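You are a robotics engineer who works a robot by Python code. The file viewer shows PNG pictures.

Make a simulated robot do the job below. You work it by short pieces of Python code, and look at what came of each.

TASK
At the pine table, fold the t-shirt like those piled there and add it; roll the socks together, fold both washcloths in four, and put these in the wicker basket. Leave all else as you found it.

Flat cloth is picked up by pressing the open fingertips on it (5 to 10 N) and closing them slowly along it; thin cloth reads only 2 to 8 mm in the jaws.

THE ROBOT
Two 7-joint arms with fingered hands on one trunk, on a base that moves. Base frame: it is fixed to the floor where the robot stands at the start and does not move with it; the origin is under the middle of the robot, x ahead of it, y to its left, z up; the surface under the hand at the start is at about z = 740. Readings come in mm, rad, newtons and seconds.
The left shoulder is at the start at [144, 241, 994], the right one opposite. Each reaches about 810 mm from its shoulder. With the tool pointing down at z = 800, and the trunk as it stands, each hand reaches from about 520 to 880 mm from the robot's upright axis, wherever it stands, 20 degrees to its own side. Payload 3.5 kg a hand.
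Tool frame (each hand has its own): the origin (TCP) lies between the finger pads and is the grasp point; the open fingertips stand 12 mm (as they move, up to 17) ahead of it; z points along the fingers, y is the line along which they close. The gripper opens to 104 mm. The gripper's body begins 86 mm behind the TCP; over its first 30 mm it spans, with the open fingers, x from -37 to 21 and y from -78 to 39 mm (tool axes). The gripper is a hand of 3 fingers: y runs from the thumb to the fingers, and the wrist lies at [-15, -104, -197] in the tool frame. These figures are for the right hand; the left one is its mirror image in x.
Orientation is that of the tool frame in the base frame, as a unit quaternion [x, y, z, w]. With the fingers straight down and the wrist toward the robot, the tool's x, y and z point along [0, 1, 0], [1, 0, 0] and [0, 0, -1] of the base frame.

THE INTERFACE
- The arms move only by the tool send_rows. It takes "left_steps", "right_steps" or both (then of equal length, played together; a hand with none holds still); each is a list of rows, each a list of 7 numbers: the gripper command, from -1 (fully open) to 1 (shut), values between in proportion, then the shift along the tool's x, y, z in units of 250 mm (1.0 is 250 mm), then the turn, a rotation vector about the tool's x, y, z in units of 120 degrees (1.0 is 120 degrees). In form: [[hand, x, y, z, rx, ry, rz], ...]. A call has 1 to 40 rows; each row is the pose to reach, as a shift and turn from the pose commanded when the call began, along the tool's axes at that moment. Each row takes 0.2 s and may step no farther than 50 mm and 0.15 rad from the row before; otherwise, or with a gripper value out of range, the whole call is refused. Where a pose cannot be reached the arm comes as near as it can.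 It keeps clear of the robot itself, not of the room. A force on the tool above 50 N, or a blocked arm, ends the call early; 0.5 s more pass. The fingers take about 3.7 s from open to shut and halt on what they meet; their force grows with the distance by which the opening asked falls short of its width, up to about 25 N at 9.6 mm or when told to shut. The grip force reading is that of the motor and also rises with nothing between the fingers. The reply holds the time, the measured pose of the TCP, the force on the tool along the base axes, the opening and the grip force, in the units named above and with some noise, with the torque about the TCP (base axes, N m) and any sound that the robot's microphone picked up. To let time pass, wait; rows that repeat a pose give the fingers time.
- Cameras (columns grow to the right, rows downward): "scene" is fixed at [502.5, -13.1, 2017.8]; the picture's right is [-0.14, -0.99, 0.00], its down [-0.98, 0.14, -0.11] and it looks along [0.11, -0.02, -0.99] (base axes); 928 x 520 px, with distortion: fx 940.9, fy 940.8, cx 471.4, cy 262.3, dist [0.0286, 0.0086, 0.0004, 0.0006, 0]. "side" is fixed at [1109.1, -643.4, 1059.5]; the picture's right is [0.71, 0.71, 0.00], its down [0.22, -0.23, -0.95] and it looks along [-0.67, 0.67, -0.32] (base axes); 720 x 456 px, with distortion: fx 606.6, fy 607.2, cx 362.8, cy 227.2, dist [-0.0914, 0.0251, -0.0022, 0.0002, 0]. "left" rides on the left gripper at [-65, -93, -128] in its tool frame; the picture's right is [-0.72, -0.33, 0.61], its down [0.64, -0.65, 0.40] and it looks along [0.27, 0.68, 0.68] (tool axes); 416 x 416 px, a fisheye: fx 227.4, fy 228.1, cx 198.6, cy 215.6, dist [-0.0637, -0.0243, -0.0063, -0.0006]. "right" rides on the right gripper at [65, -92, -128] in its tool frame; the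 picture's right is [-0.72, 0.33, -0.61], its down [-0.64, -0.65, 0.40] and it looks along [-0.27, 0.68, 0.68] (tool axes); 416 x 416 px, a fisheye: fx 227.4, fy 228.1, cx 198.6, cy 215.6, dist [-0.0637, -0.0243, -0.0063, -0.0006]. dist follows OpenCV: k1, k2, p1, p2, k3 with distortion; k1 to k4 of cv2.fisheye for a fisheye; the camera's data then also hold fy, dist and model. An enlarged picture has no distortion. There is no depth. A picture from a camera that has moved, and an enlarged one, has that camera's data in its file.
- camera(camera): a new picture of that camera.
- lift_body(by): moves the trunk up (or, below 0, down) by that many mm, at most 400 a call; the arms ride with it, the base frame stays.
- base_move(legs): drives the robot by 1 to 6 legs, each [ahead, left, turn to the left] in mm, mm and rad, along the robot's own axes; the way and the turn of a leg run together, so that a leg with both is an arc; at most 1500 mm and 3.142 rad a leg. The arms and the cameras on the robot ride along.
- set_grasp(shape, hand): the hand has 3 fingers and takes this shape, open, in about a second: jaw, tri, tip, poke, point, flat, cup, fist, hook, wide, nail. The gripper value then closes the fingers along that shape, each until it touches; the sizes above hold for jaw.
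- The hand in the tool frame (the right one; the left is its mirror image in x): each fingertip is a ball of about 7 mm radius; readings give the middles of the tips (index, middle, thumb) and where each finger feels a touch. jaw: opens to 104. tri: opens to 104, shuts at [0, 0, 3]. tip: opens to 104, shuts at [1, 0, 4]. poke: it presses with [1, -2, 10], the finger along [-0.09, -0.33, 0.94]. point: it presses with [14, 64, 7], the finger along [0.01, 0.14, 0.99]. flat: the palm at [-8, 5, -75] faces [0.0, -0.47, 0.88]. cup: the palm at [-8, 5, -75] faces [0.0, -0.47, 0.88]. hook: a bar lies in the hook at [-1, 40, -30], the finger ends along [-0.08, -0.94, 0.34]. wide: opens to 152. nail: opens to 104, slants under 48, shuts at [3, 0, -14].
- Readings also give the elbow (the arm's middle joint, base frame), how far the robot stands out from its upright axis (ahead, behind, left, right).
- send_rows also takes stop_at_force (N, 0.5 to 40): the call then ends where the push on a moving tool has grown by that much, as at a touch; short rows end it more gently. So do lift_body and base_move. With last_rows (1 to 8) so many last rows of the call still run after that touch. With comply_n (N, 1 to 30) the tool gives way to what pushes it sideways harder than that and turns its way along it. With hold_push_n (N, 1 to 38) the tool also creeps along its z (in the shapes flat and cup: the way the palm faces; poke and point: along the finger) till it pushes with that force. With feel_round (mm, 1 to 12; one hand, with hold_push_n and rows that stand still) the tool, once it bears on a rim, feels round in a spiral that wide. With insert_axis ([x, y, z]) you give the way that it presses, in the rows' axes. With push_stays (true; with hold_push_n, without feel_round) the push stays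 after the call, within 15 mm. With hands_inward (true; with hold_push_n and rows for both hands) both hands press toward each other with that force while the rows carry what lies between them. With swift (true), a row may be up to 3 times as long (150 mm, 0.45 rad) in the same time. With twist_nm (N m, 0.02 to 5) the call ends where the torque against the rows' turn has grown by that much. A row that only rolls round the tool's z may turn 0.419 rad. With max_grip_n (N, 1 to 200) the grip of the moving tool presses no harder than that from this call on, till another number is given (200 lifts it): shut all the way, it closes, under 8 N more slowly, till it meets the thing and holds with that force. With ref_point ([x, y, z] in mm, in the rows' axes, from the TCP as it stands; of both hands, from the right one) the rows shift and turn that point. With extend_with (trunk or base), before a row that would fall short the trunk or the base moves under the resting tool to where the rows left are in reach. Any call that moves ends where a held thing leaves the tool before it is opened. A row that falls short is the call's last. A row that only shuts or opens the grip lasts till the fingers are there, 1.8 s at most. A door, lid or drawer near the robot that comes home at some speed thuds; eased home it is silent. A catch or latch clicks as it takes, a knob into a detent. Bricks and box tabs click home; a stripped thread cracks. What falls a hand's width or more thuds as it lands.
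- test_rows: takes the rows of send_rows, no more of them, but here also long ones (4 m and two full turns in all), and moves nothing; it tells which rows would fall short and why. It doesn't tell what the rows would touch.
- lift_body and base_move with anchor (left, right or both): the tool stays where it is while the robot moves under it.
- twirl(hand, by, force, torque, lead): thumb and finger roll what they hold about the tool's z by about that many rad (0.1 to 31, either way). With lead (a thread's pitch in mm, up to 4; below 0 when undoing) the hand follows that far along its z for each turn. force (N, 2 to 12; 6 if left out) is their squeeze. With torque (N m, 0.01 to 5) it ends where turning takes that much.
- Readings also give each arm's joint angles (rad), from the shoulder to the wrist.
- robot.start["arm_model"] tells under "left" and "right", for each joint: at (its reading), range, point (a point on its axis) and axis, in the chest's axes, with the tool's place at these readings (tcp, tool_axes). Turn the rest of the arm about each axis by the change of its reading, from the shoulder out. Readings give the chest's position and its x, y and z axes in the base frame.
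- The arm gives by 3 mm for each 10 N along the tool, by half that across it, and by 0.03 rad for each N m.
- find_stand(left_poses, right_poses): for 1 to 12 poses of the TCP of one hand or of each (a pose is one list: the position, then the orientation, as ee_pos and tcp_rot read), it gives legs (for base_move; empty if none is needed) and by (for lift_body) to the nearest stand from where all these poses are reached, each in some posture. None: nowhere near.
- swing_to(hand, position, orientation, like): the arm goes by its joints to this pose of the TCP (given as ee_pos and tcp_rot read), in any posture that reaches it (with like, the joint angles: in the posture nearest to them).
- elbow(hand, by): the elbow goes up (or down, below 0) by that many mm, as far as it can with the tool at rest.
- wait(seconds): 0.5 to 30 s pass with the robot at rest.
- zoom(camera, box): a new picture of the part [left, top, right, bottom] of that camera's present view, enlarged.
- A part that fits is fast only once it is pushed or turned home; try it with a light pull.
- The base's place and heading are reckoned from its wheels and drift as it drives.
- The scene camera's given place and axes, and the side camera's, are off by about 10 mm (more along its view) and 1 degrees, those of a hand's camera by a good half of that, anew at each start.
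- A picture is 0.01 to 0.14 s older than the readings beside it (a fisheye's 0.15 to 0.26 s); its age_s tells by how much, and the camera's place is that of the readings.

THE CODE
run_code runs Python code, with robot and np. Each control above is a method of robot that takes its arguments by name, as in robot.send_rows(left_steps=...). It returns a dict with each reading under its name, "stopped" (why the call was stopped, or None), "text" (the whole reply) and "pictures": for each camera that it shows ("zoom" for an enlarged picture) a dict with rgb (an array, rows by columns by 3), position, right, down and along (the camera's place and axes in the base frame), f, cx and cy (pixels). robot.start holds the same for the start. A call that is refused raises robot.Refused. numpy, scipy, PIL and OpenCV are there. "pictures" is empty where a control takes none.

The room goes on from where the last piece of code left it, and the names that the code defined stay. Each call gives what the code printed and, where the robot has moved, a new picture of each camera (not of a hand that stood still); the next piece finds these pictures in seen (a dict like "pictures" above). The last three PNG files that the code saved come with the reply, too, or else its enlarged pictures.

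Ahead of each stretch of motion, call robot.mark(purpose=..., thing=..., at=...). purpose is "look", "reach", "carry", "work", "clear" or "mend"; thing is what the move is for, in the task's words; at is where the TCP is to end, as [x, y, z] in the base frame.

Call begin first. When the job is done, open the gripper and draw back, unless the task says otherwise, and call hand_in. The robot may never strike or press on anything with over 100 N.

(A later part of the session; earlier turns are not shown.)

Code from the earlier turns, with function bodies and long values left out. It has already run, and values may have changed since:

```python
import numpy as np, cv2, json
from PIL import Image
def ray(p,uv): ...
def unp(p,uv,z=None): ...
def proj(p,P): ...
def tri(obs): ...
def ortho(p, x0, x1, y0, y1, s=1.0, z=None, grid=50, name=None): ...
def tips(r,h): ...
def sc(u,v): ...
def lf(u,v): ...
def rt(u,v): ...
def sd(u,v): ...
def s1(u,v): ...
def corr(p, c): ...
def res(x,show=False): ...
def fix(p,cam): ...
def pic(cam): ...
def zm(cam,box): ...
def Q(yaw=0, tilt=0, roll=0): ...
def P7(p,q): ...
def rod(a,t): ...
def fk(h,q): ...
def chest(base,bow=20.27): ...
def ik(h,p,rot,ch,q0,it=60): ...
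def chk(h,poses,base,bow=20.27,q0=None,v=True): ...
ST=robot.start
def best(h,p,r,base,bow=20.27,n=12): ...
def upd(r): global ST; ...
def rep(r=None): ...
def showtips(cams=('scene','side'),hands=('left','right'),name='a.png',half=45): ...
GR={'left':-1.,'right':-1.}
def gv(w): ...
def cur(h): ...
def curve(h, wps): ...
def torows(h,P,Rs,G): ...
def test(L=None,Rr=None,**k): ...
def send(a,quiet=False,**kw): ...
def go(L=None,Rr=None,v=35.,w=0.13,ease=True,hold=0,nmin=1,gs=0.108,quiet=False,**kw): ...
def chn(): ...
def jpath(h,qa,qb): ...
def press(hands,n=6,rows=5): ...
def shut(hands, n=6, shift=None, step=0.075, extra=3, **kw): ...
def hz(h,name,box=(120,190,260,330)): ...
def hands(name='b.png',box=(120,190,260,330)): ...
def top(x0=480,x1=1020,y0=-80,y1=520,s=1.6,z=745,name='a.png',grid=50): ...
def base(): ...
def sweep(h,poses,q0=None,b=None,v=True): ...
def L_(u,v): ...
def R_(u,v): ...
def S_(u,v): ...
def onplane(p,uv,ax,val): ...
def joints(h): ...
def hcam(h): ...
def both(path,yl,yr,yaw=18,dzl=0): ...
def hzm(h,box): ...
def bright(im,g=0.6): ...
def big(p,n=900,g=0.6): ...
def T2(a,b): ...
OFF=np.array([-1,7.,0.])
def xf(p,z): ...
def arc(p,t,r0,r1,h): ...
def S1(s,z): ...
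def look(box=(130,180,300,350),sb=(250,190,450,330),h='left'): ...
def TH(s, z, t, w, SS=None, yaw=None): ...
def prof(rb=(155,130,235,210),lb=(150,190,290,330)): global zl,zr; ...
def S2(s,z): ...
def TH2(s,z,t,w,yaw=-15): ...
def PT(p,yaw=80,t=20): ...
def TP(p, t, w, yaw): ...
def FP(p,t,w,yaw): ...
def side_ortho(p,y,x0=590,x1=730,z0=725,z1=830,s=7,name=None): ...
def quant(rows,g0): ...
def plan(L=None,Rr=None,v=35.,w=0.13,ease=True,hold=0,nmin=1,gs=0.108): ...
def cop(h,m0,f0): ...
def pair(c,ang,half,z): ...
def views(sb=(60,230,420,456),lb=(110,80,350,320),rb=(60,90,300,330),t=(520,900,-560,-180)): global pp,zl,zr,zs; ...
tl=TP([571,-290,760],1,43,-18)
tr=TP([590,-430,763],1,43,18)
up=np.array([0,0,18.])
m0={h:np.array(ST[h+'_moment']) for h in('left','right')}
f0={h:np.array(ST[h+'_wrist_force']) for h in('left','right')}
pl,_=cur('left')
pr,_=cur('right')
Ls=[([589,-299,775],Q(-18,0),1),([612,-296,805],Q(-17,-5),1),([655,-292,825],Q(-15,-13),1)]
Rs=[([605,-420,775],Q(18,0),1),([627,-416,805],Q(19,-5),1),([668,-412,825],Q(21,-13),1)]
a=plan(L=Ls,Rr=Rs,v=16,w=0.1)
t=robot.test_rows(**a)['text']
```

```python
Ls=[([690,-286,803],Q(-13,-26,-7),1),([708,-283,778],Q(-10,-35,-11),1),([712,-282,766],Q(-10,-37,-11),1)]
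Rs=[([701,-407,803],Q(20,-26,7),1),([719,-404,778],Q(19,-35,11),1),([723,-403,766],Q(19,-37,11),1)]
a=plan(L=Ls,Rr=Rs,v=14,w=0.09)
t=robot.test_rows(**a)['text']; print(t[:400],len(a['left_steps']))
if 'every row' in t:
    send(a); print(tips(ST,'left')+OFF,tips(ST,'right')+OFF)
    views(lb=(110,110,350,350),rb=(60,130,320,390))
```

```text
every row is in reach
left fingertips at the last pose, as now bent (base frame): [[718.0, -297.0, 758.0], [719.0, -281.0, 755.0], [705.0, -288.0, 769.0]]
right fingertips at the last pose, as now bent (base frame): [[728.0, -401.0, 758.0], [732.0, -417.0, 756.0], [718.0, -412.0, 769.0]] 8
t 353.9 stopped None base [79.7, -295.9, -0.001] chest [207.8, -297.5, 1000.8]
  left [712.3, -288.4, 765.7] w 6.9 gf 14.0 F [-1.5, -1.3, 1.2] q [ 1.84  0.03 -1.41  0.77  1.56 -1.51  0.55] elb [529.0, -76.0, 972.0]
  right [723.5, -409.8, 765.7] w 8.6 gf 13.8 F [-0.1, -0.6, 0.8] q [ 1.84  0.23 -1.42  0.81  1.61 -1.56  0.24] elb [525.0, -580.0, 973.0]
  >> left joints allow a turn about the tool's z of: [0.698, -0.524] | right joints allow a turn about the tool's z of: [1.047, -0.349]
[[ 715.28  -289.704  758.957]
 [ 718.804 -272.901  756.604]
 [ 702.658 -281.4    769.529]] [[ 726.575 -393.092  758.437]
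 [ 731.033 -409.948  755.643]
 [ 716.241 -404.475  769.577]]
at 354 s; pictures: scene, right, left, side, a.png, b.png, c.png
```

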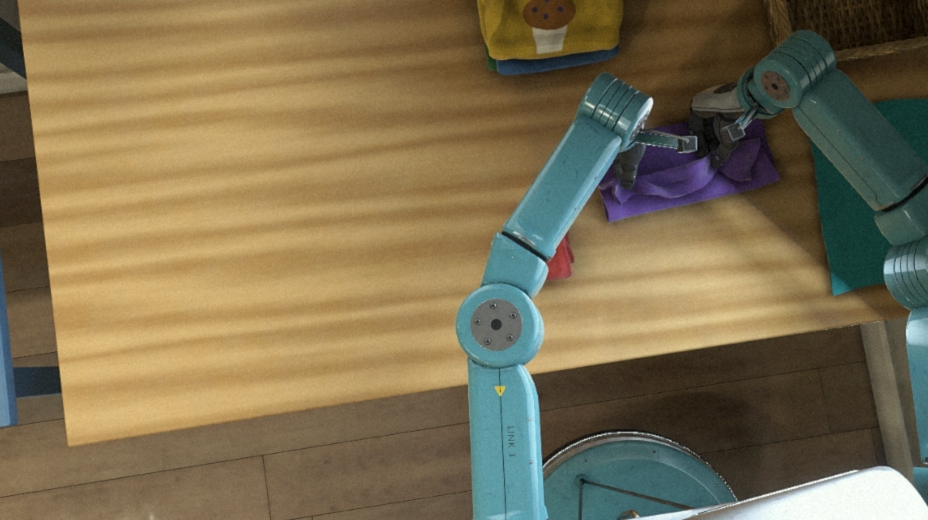

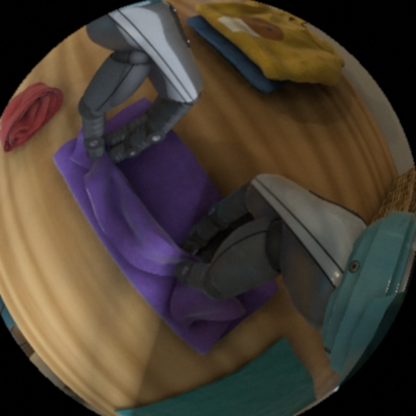

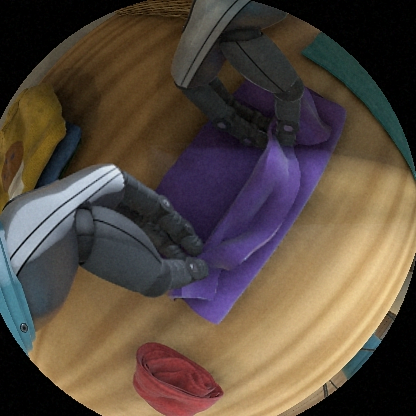

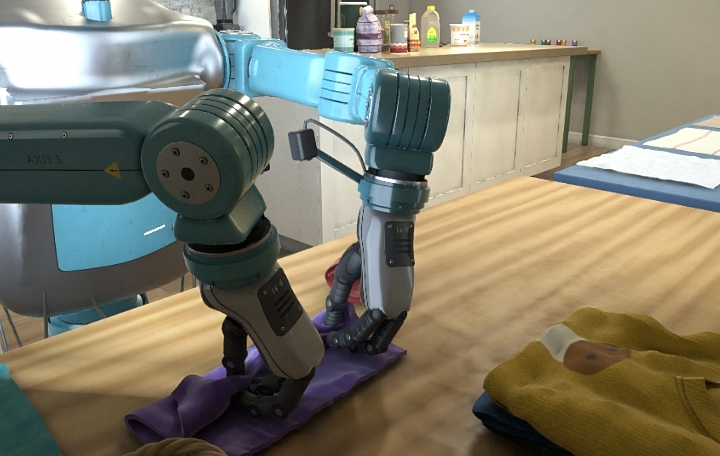

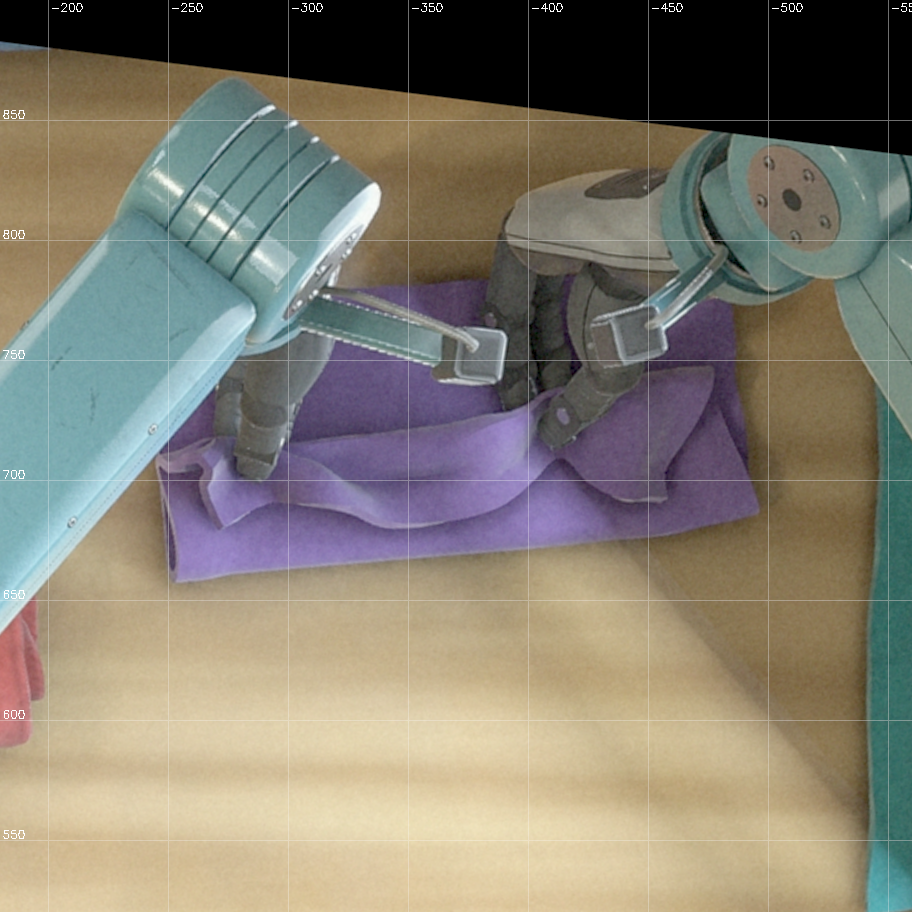

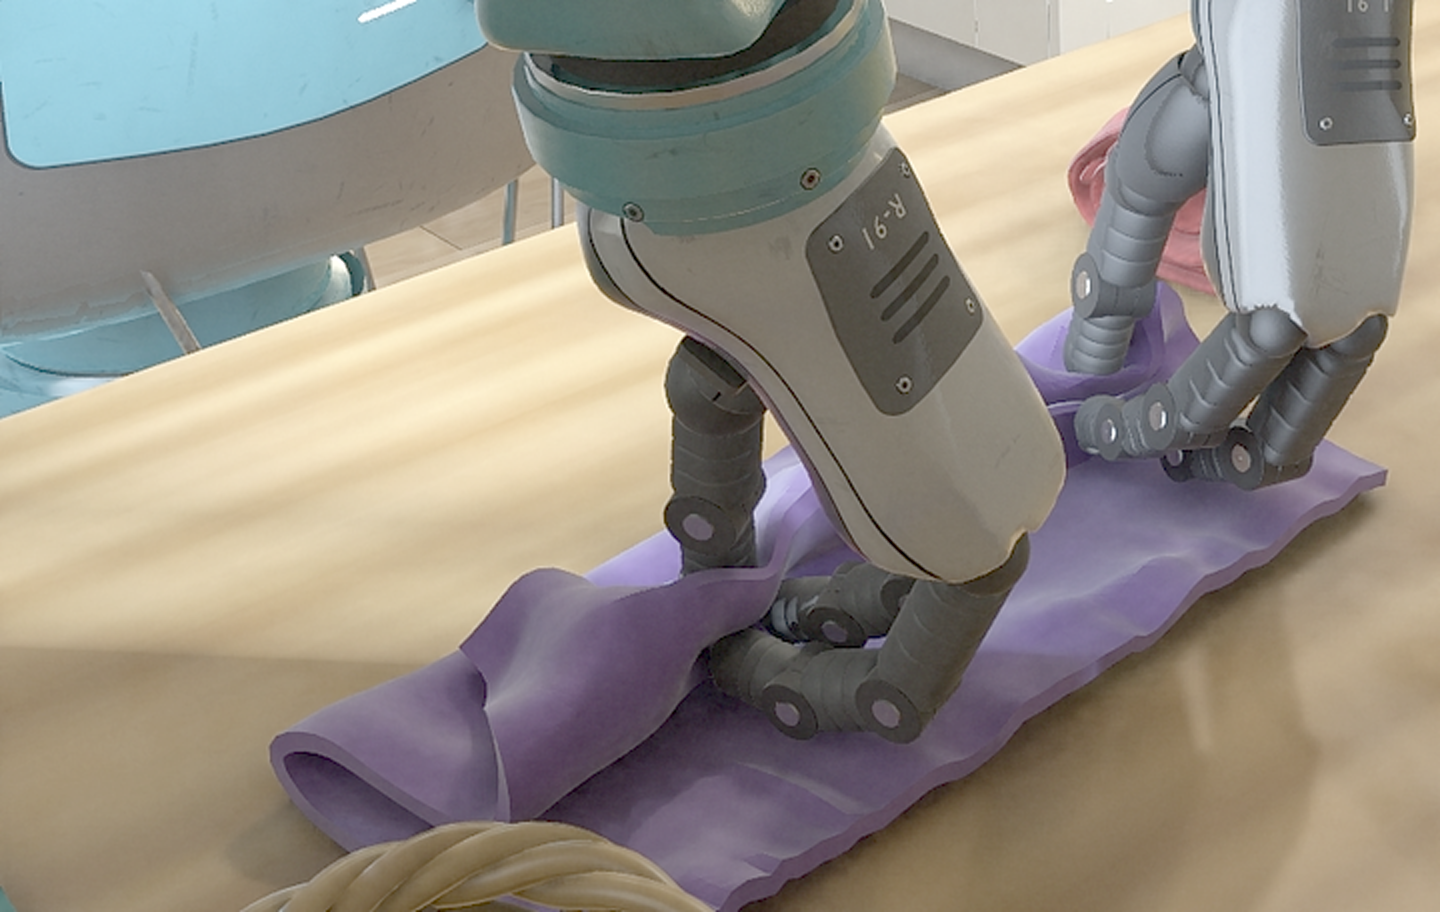

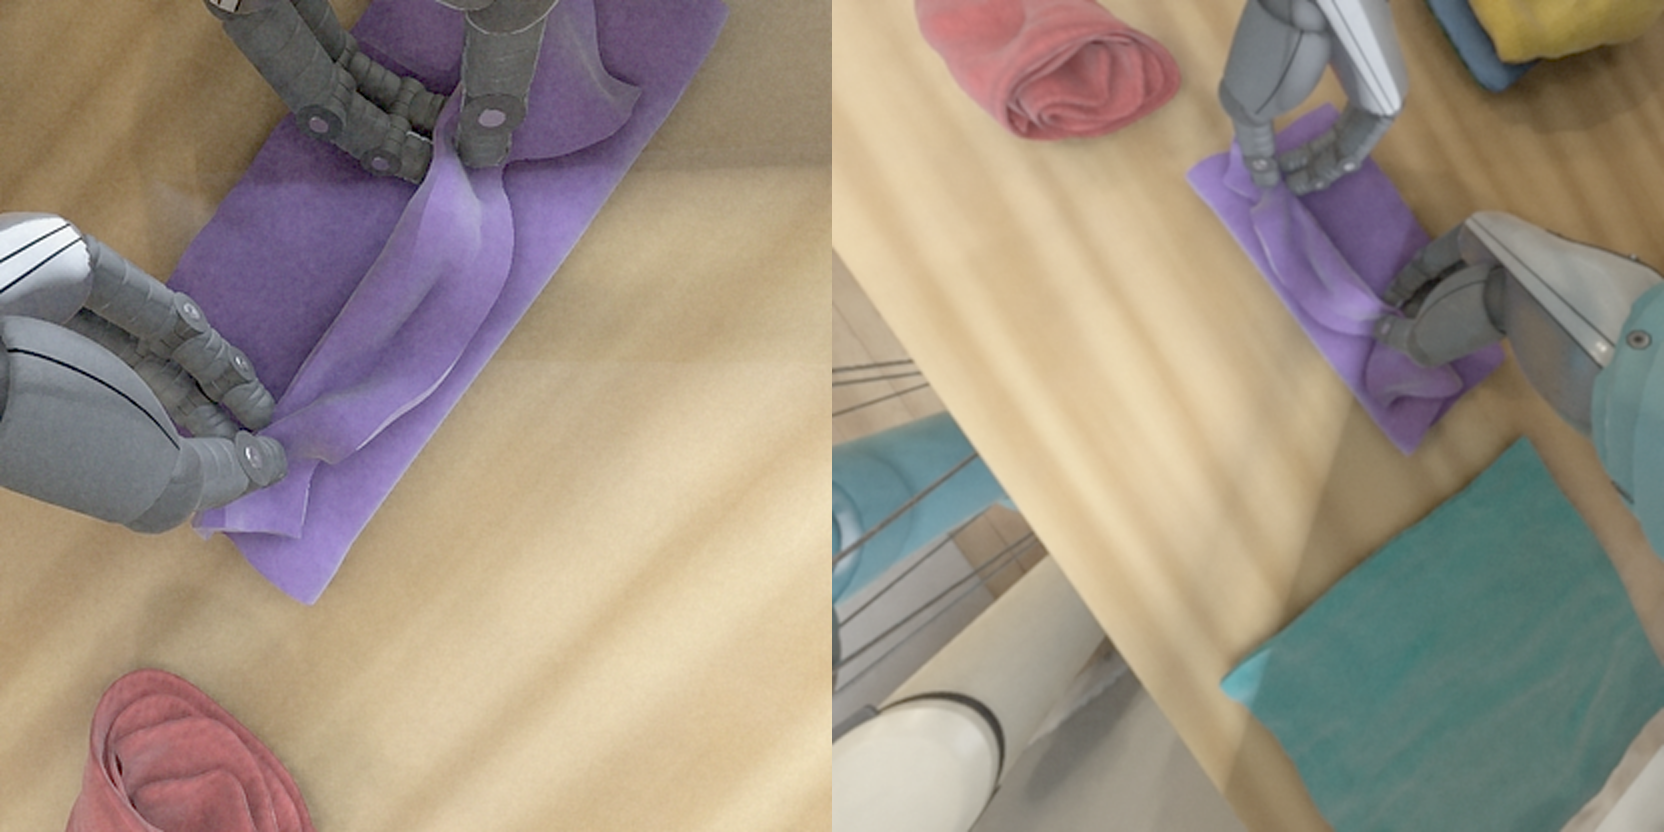

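```python
go(L=[([700,-283,766],Q(-10,-37,-11),1)],Rr=[([706,-405,766],Q(19,-37,11),1)],v=8,quiet=True)
def FPq(p,q,w): return (np.array(p,float)-q.apply([0,w/2+7.5,3.5]),q,gv(w))
def TPq(p,q,w): return (np.array(p,float)-q.apply([0,-(w/2+7.5),3]),q,gv(w))
print(tips(ST,'left')+OFF,tips(ST,'right')+OFF)
a=plan(L=[FPq([707,-282,758],Q(-10,-35,-11),8),FPq([722,-283,759],Q(-8,-27,-11),42)],Rr=[FPq([714,-403,758],Q(19,-35,11),8),FPq([730,-400,759],Q(17,-27,11),42)],v=8,w=0.06)
t=robot.test_rows(**a)['text']; print(t[:100],len(a['left_steps']))
if 'every row' in t:
    send(a); print(tips(ST,'left')+OFF,tips(ST,'right')+OFF)
    views(lb=(110,110,350,350),rb=(60,130,320,390))
```

```text
[[ 703.883 -290.845  759.352]
 [ 707.378 -274.058  756.85 ]
 [ 691.413 -282.475  770.05 ]] [[ 710.374 -395.561  758.621]
 [ 714.915 -412.388  755.786]
 [ 700.174 -407.016  769.812]]
every row is in reach
left fingertips at the last pose, as now bent (base frame): [[705.0, -292.0, 7 9
t 357.5 stopped None base [79.7, -295.9, -0.001] chest [207.7, -297.6, 1001.2]
  left [700.0, -283.4, 774.7] w 42.8 gf 0.1 F [-0.8, -1.2, -0.1] q [ 1.85  0.25 -1.46  1.24  1.46 -1.38  0.86] elb [526.0, -11.0, 975.0]
  right [709.4, -417.2, 774.6] w 41.6 gf 0.0 F [-0.1, -0.5, -0.4] q [ 1.83  0.47 -1.42  1.27  1.54 -1.41  0.51] elb [507.0, -649.0, 973.0]
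  >> left joints allow a turn about the tool's z of: [1.222, -1.047] | right joints allow a turn about the tool's z of: [1.571, -1.047]
[[ 720.511 -287.751  760.052]
 [ 722.585 -272.086  757.503]
 [ 673.378 -270.386  785.771]] [[ 728.054 -394.756  759.576]
 [ 733.506 -411.116  756.002]
 [ 683.652 -419.117  785.304]]
at 357 s; pictures: scene, right, left, side, a.png, b.png, c.png
```

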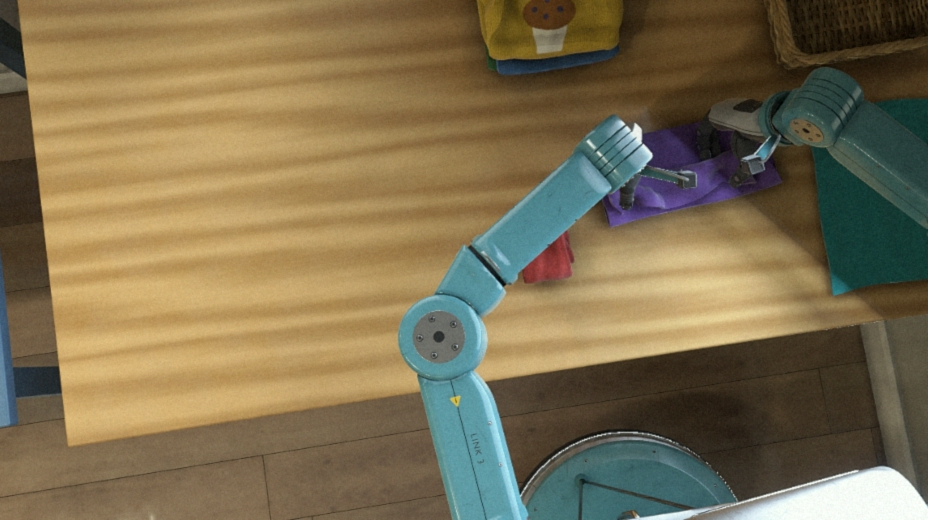

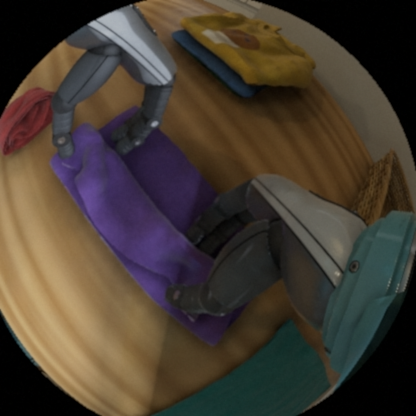

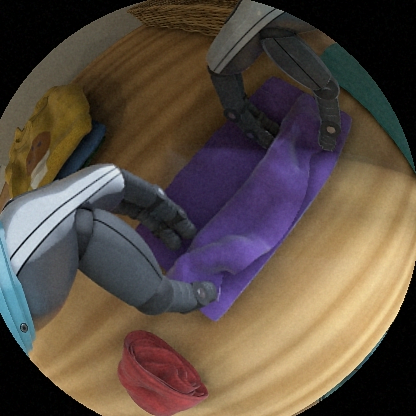

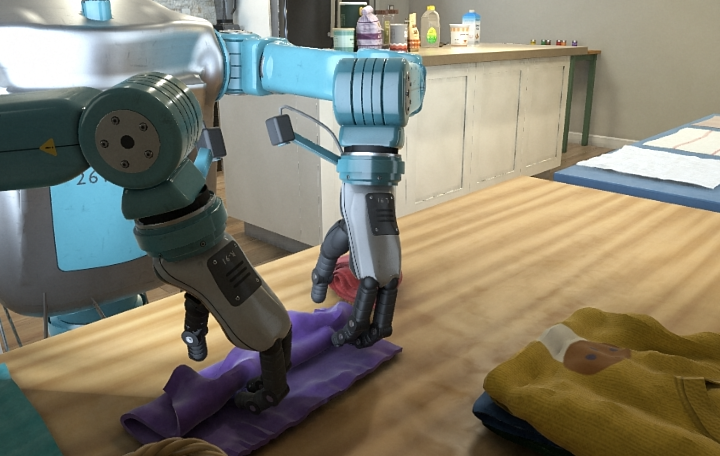

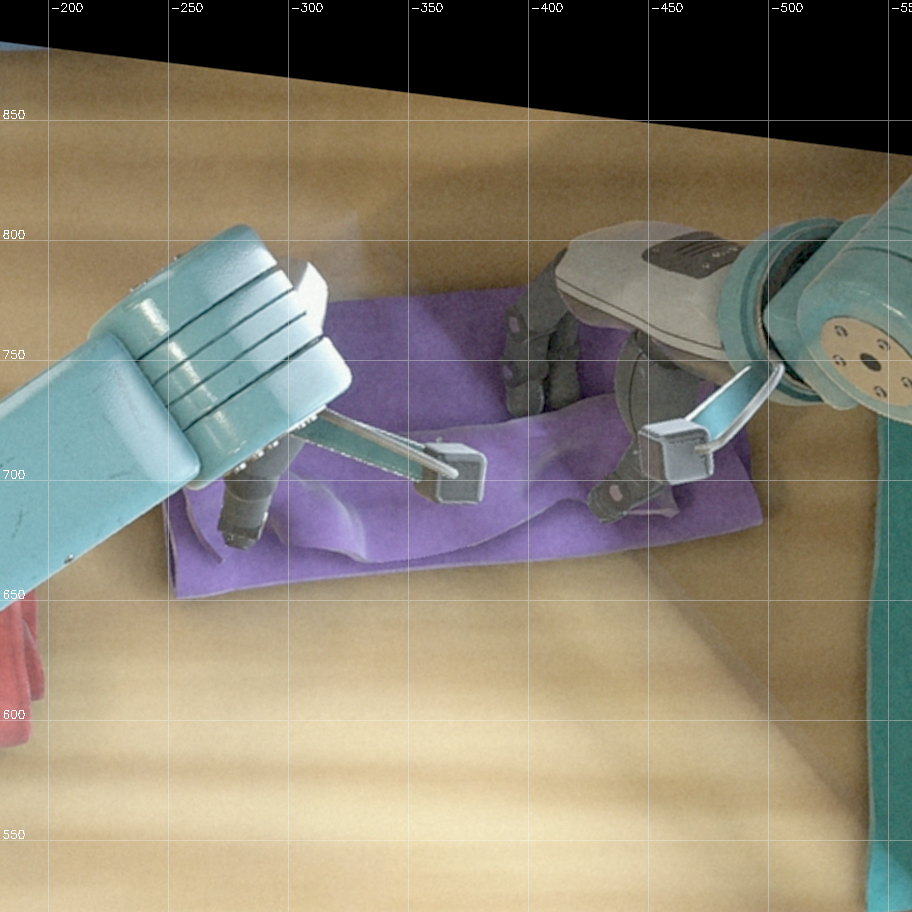

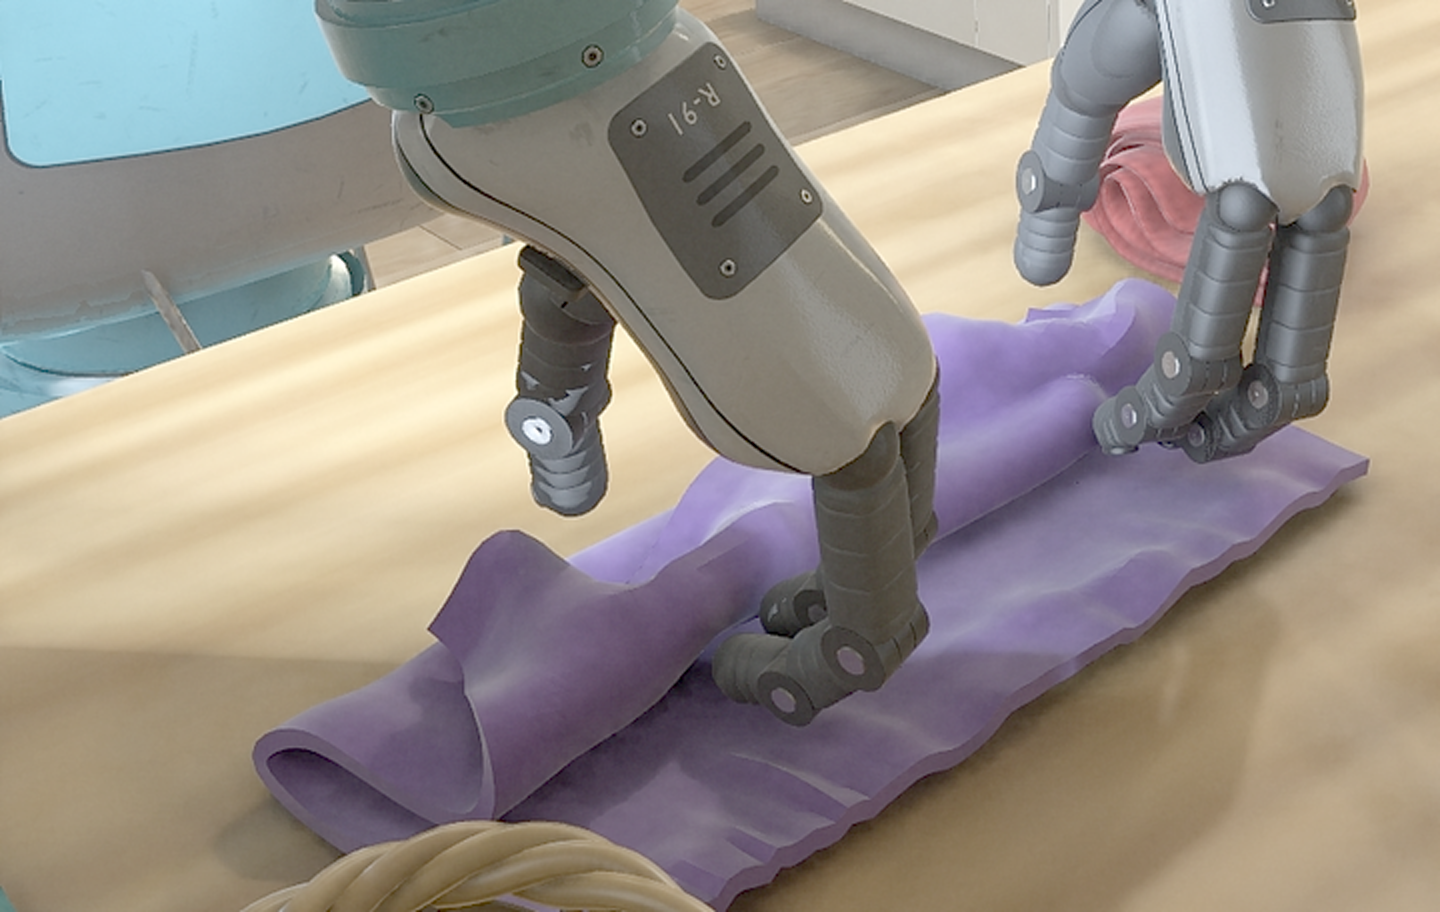

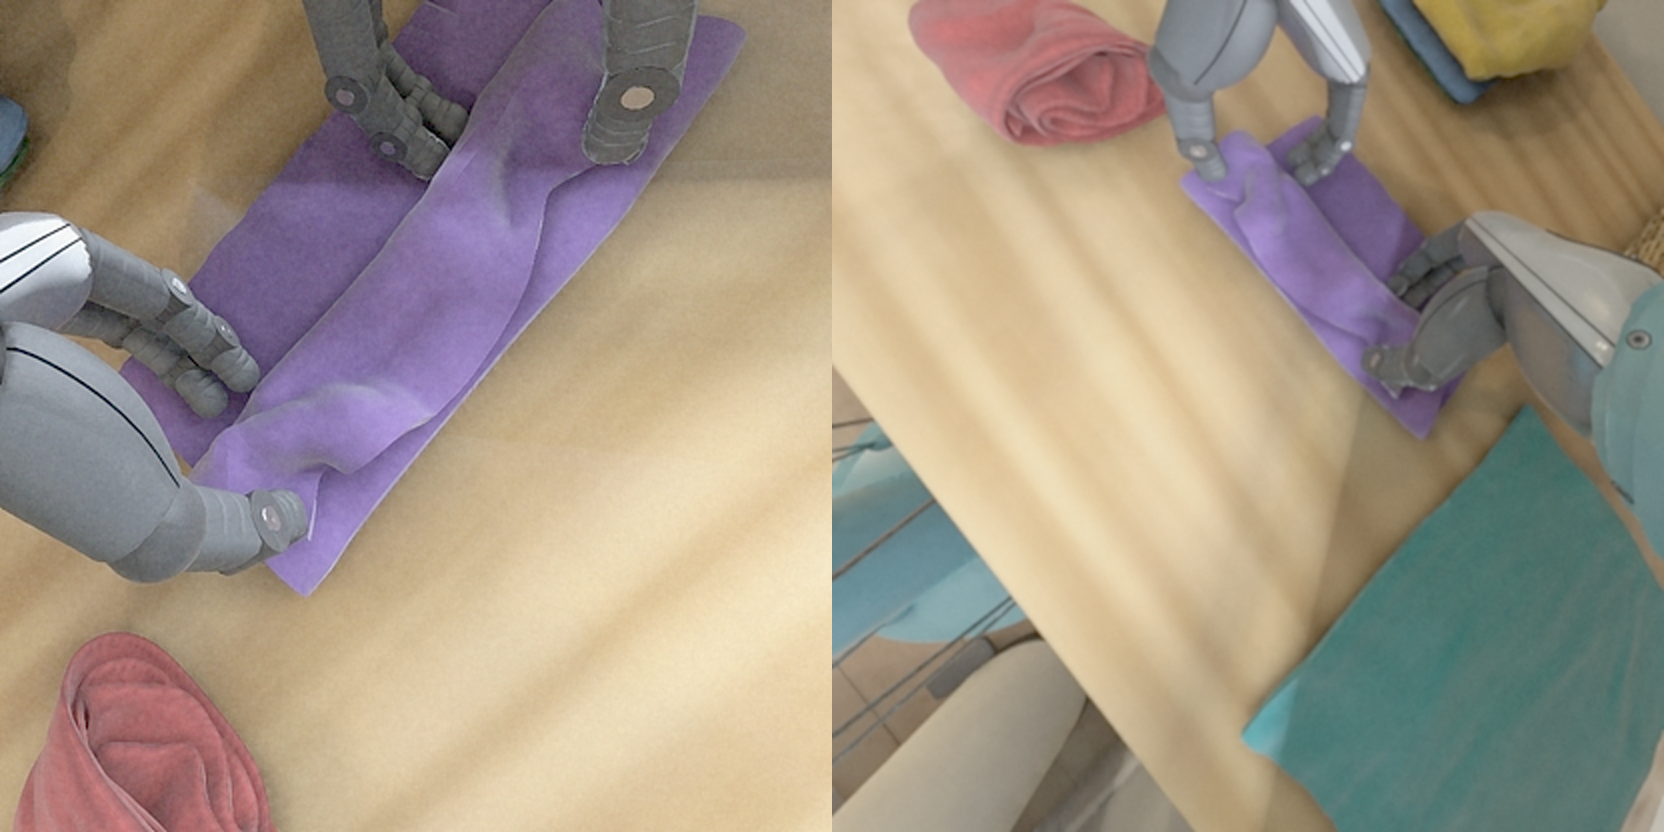

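```python
ql=Q(2,5,-7); qr=Q(5,5,7)
a=plan(L=[TPq([670,-277,793],Q(-4,-6,-9),36),TPq([663,-285,788],ql,10),TPq([662,-286,761],ql,10)],
       Rr=[TPq([680,-420,793],Q(11,-6,9),36),TPq([676,-420,788],qr,10),TPq([675,-420,761],qr,10)],v=14,w=0.1,gs=0.12)
t=robot.test_rows(**a)['text']; print(t[:100],len(a['left_steps']))
if 'every row' in t:
    send(a); print(tips(ST,'left')+OFF,tips(ST,'right')+OFF)
    views(lb=(110,130,310,330),rb=(90,160,290,360))
```

```text
every row is in reach
left fingertips at the last pose, as now bent (base frame): [[703.0, -298.0, 7 12
t 360.3 stopped None base [79.7, -295.9, -0.001] chest [208.0, -297.6, 1000.3]
  left [674.8, -292.8, 765.4] w 8.6 gf 0.0 F [0.3, 0.1, 0.5] q [ 1.85  0.35 -1.63  1.9   0.74 -1.44  1.71] elb [520.0, 19.0, 969.0]
  right [687.7, -426.2, 765.7] w 9.0 gf 0.1 F [-1.0, 0.5, -0.8] q [ 1.74  0.78 -1.5   2.04  0.77 -1.22  1.33] elb [457.0, -731.0, 952.0]
  >> left joints allow a turn about the tool's z of: [1.047, -1.92] | right joints allow a turn about the tool's z of: [2.094, -3.665]
[[ 685.442 -291.737  762.937]
 [ 686.219 -274.175  760.406]
 [ 662.266 -285.718  761.522]] [[ 697.226 -411.158  763.695]
 [ 699.441 -428.127  760.995]
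 [ 675.402 -420.399  761.073]]
at 360 s; pictures: scene, right, left, side, a.png, b.png, c.png
```

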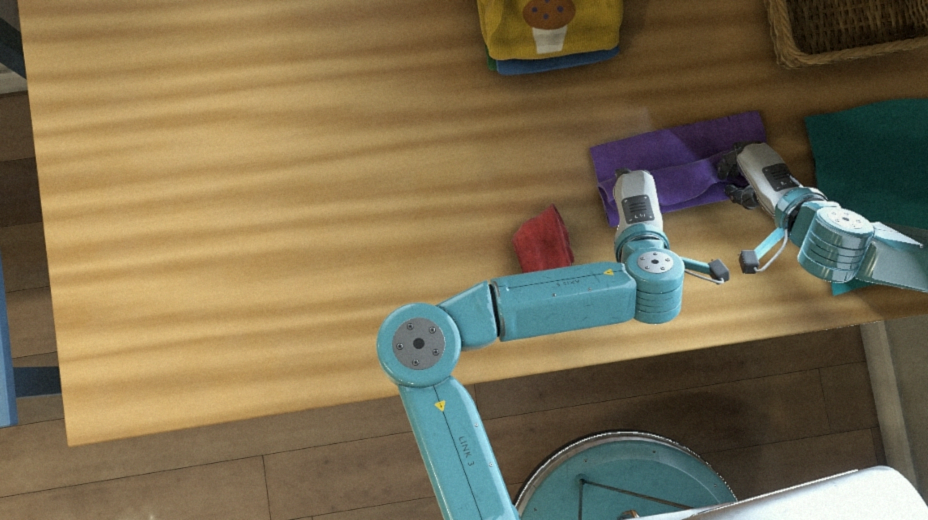

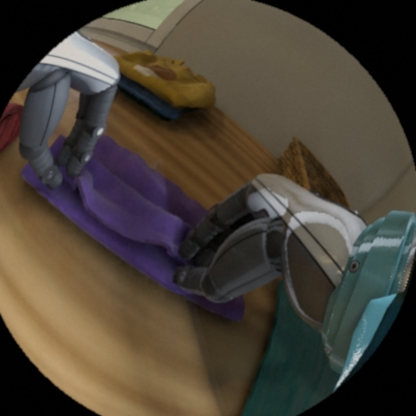

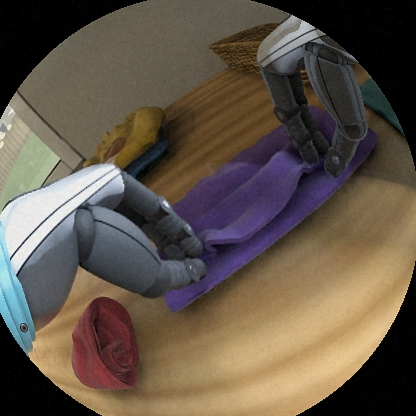

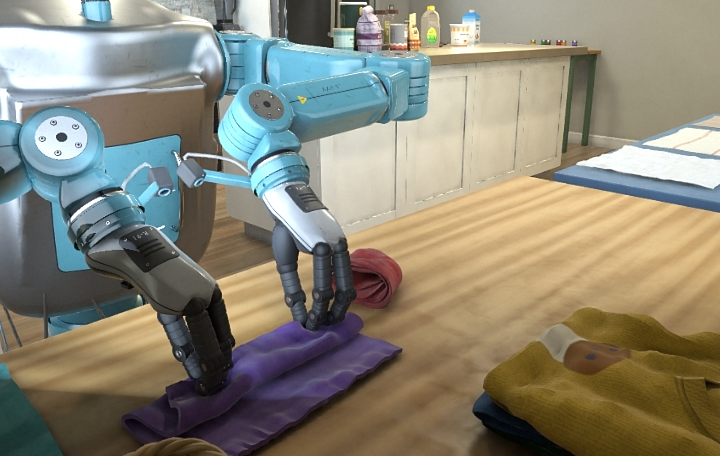

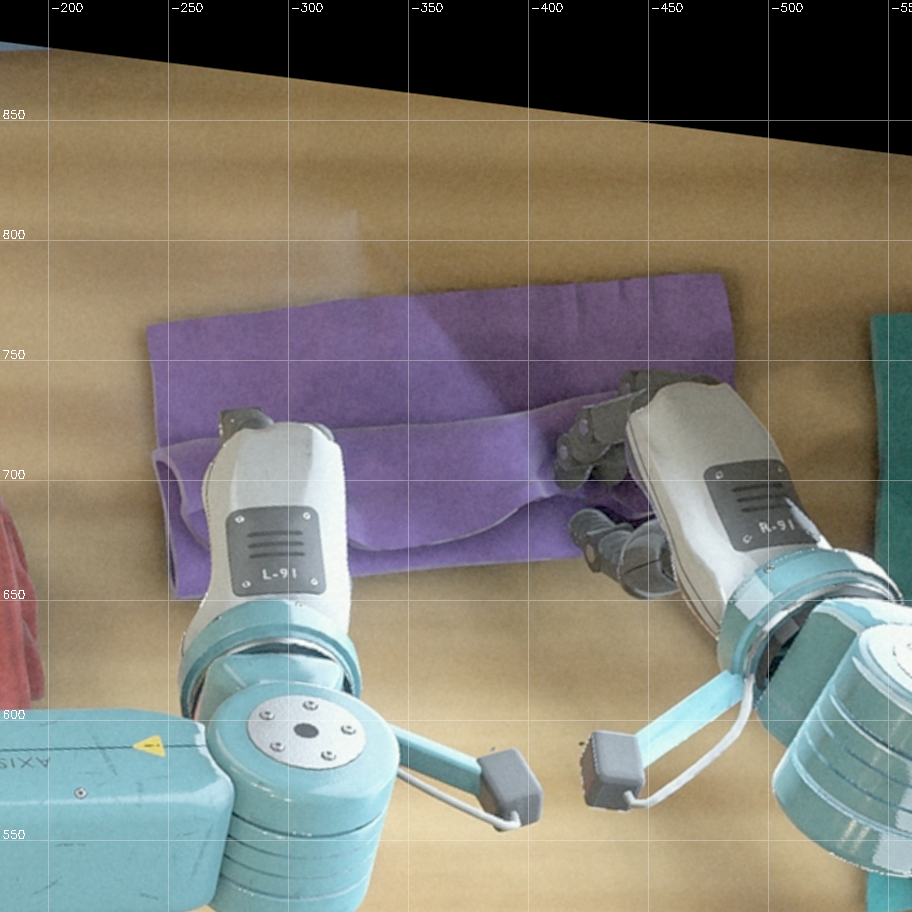

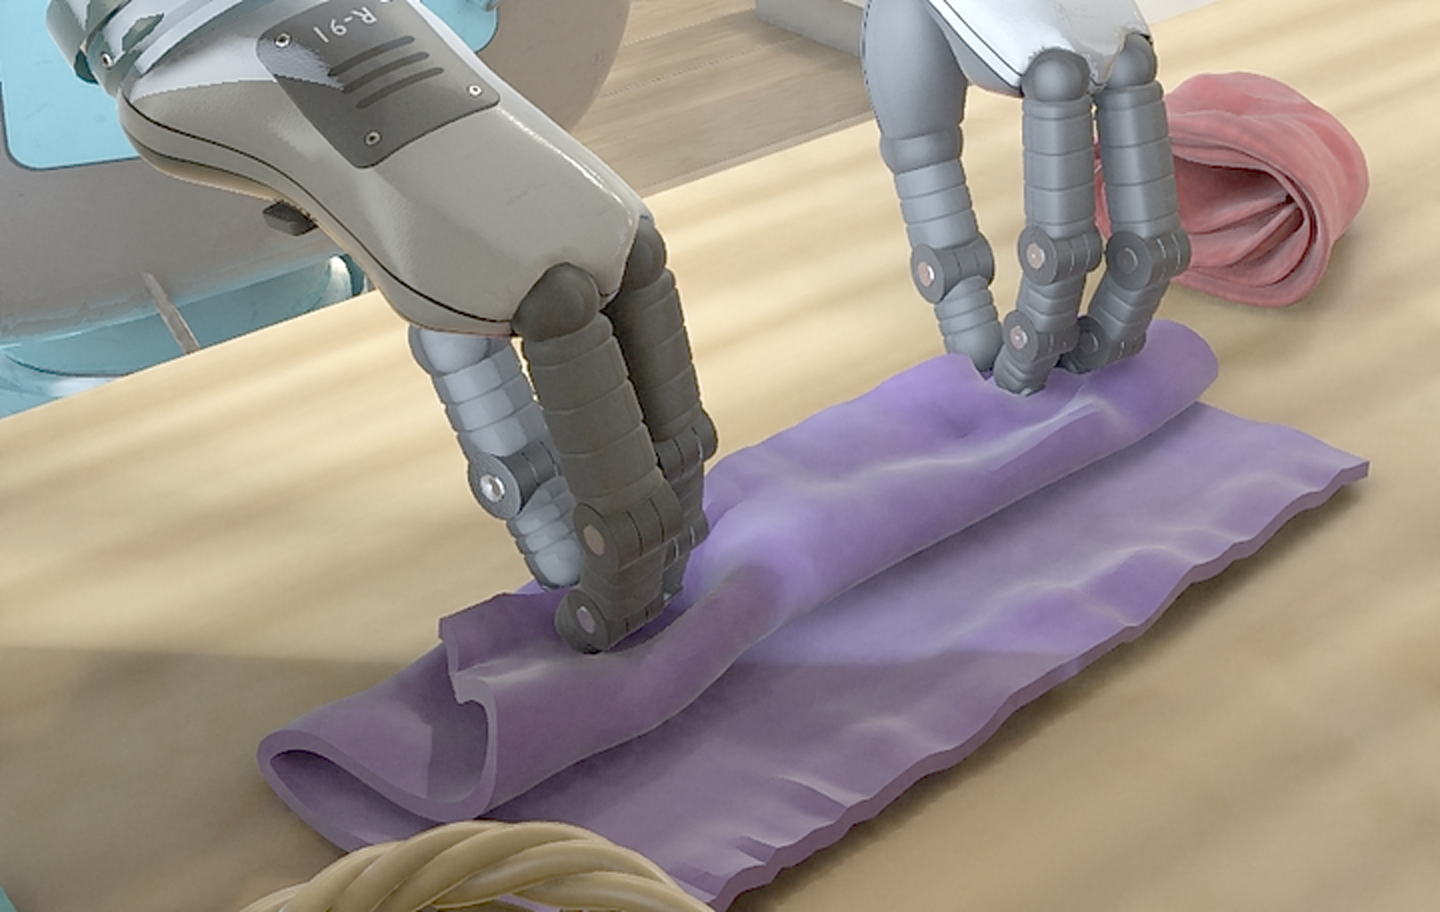

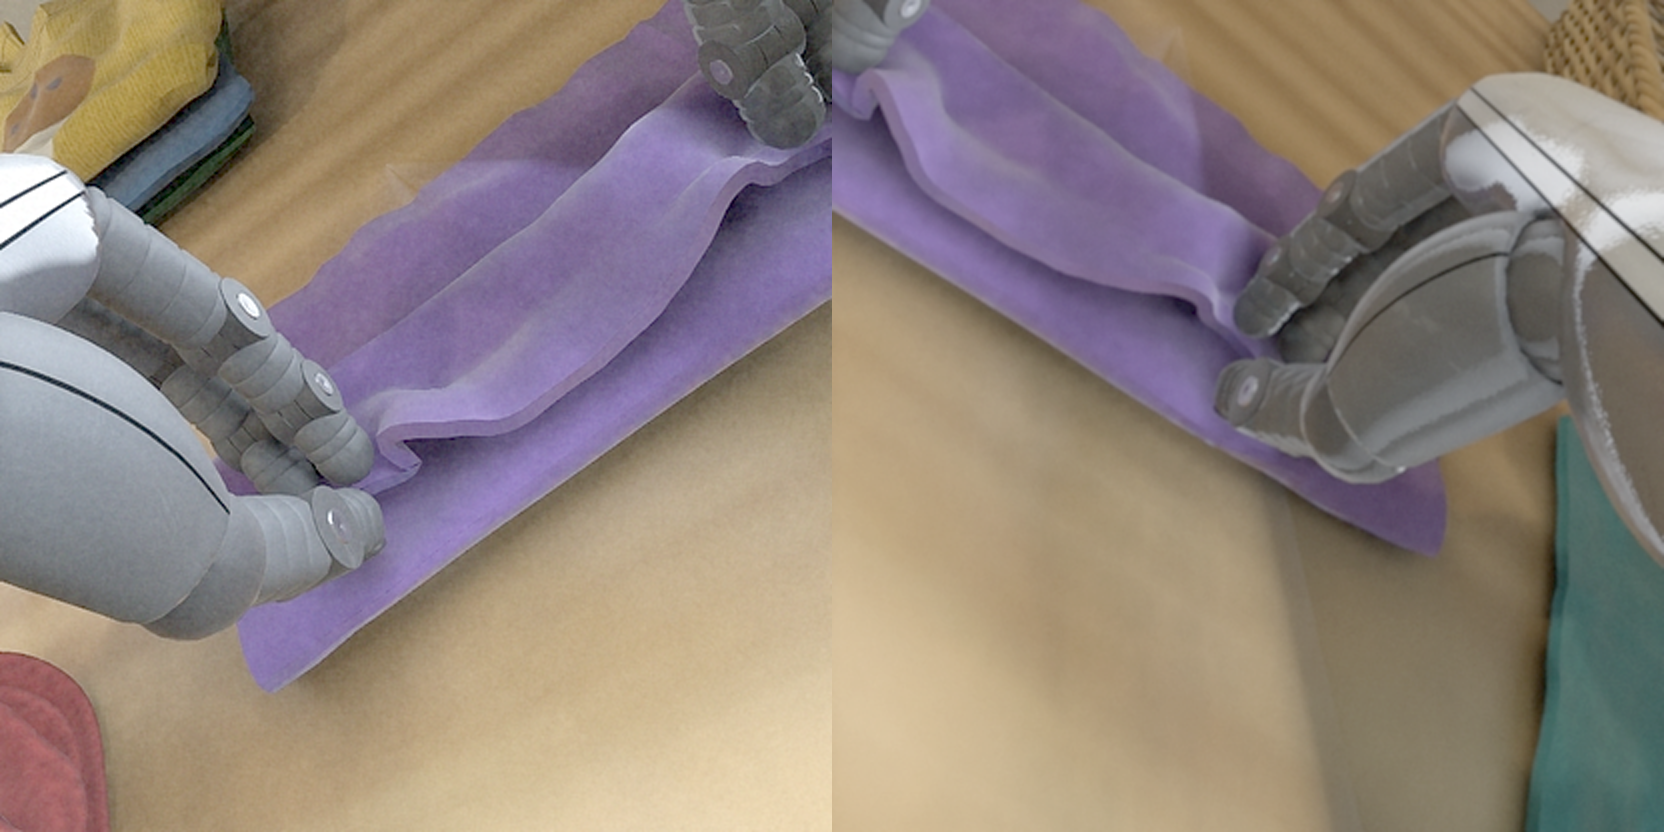

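```python
a=plan(L=[TPq([662,-286,756],Q(2,10,-6),14),TPq([662,-286,755],Q(2,8,-5),45),TPq([662,-286,755],Q(3,3,-5),96)],
       Rr=[TPq([676,-420,756],Q(3,10,6),14),TPq([676,-420,755],Q(0,8,5),45),TPq([676,-420,755],Q(-4,3,5),98)],v=14,w=0.08,gs=0.1)
t=robot.test_rows(**a)['text']; print(t[:300],len(a['left_steps']))
if 'every row' in t:
    send(a); print(tips(ST,'left')+OFF,tips(ST,'right')+OFF)
    views(lb=(110,130,330,350),rb=(70,140,290,360))
```

```text
every row is in reach
left fingertips at the last pose, as now bent (base frame): [[731.0, -295.0, 758.0], [730.0, -279.0, 757.0], [706.0, -291.0, 757.0]]
right fingertips at the last pose, as now bent (base frame): [[745.0, -426.0, 758.0], [745.0, -443.0, 757.0], [722.0, -430.0, 757.0]] 19
t 364.7 stopped None base [79.7, -295.9, -0.001] chest [207.7, -297.6, 1001.2]
  left [718.2, -289.9, 760.7] w 95.3 gf 0.0 F [-0.7, 1.3, -0.5] q [ 1.85  0.3  -1.63  1.68  0.79 -1.36  1.57] elb [523.0, 4.0, 972.0]
  right [733.1, -431.1, 760.8] w 96.2 gf 0.1 F [-0.5, -0.9, 0.2] q [ 1.75  0.65 -1.5   1.82  0.78 -1.29  1.35] elb [479.0, -700.0, 953.0]
  >> left joints allow a turn about the tool's z of: [2.269, -0.698] | right joints allow a turn about the tool's z of: [2.094, -2.443]
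[[ 772.683 -286.387  760.125]
 [ 771.415 -268.962  758.968]
 [ 661.624 -285.546  754.451]] [[ 787.964 -421.592  760.943]
 [ 787.043 -438.167  759.083]
 [ 675.429 -420.087  755.734]]
at 365 s; pictures: scene, right, left, side, a.png, b.png, c.png
```

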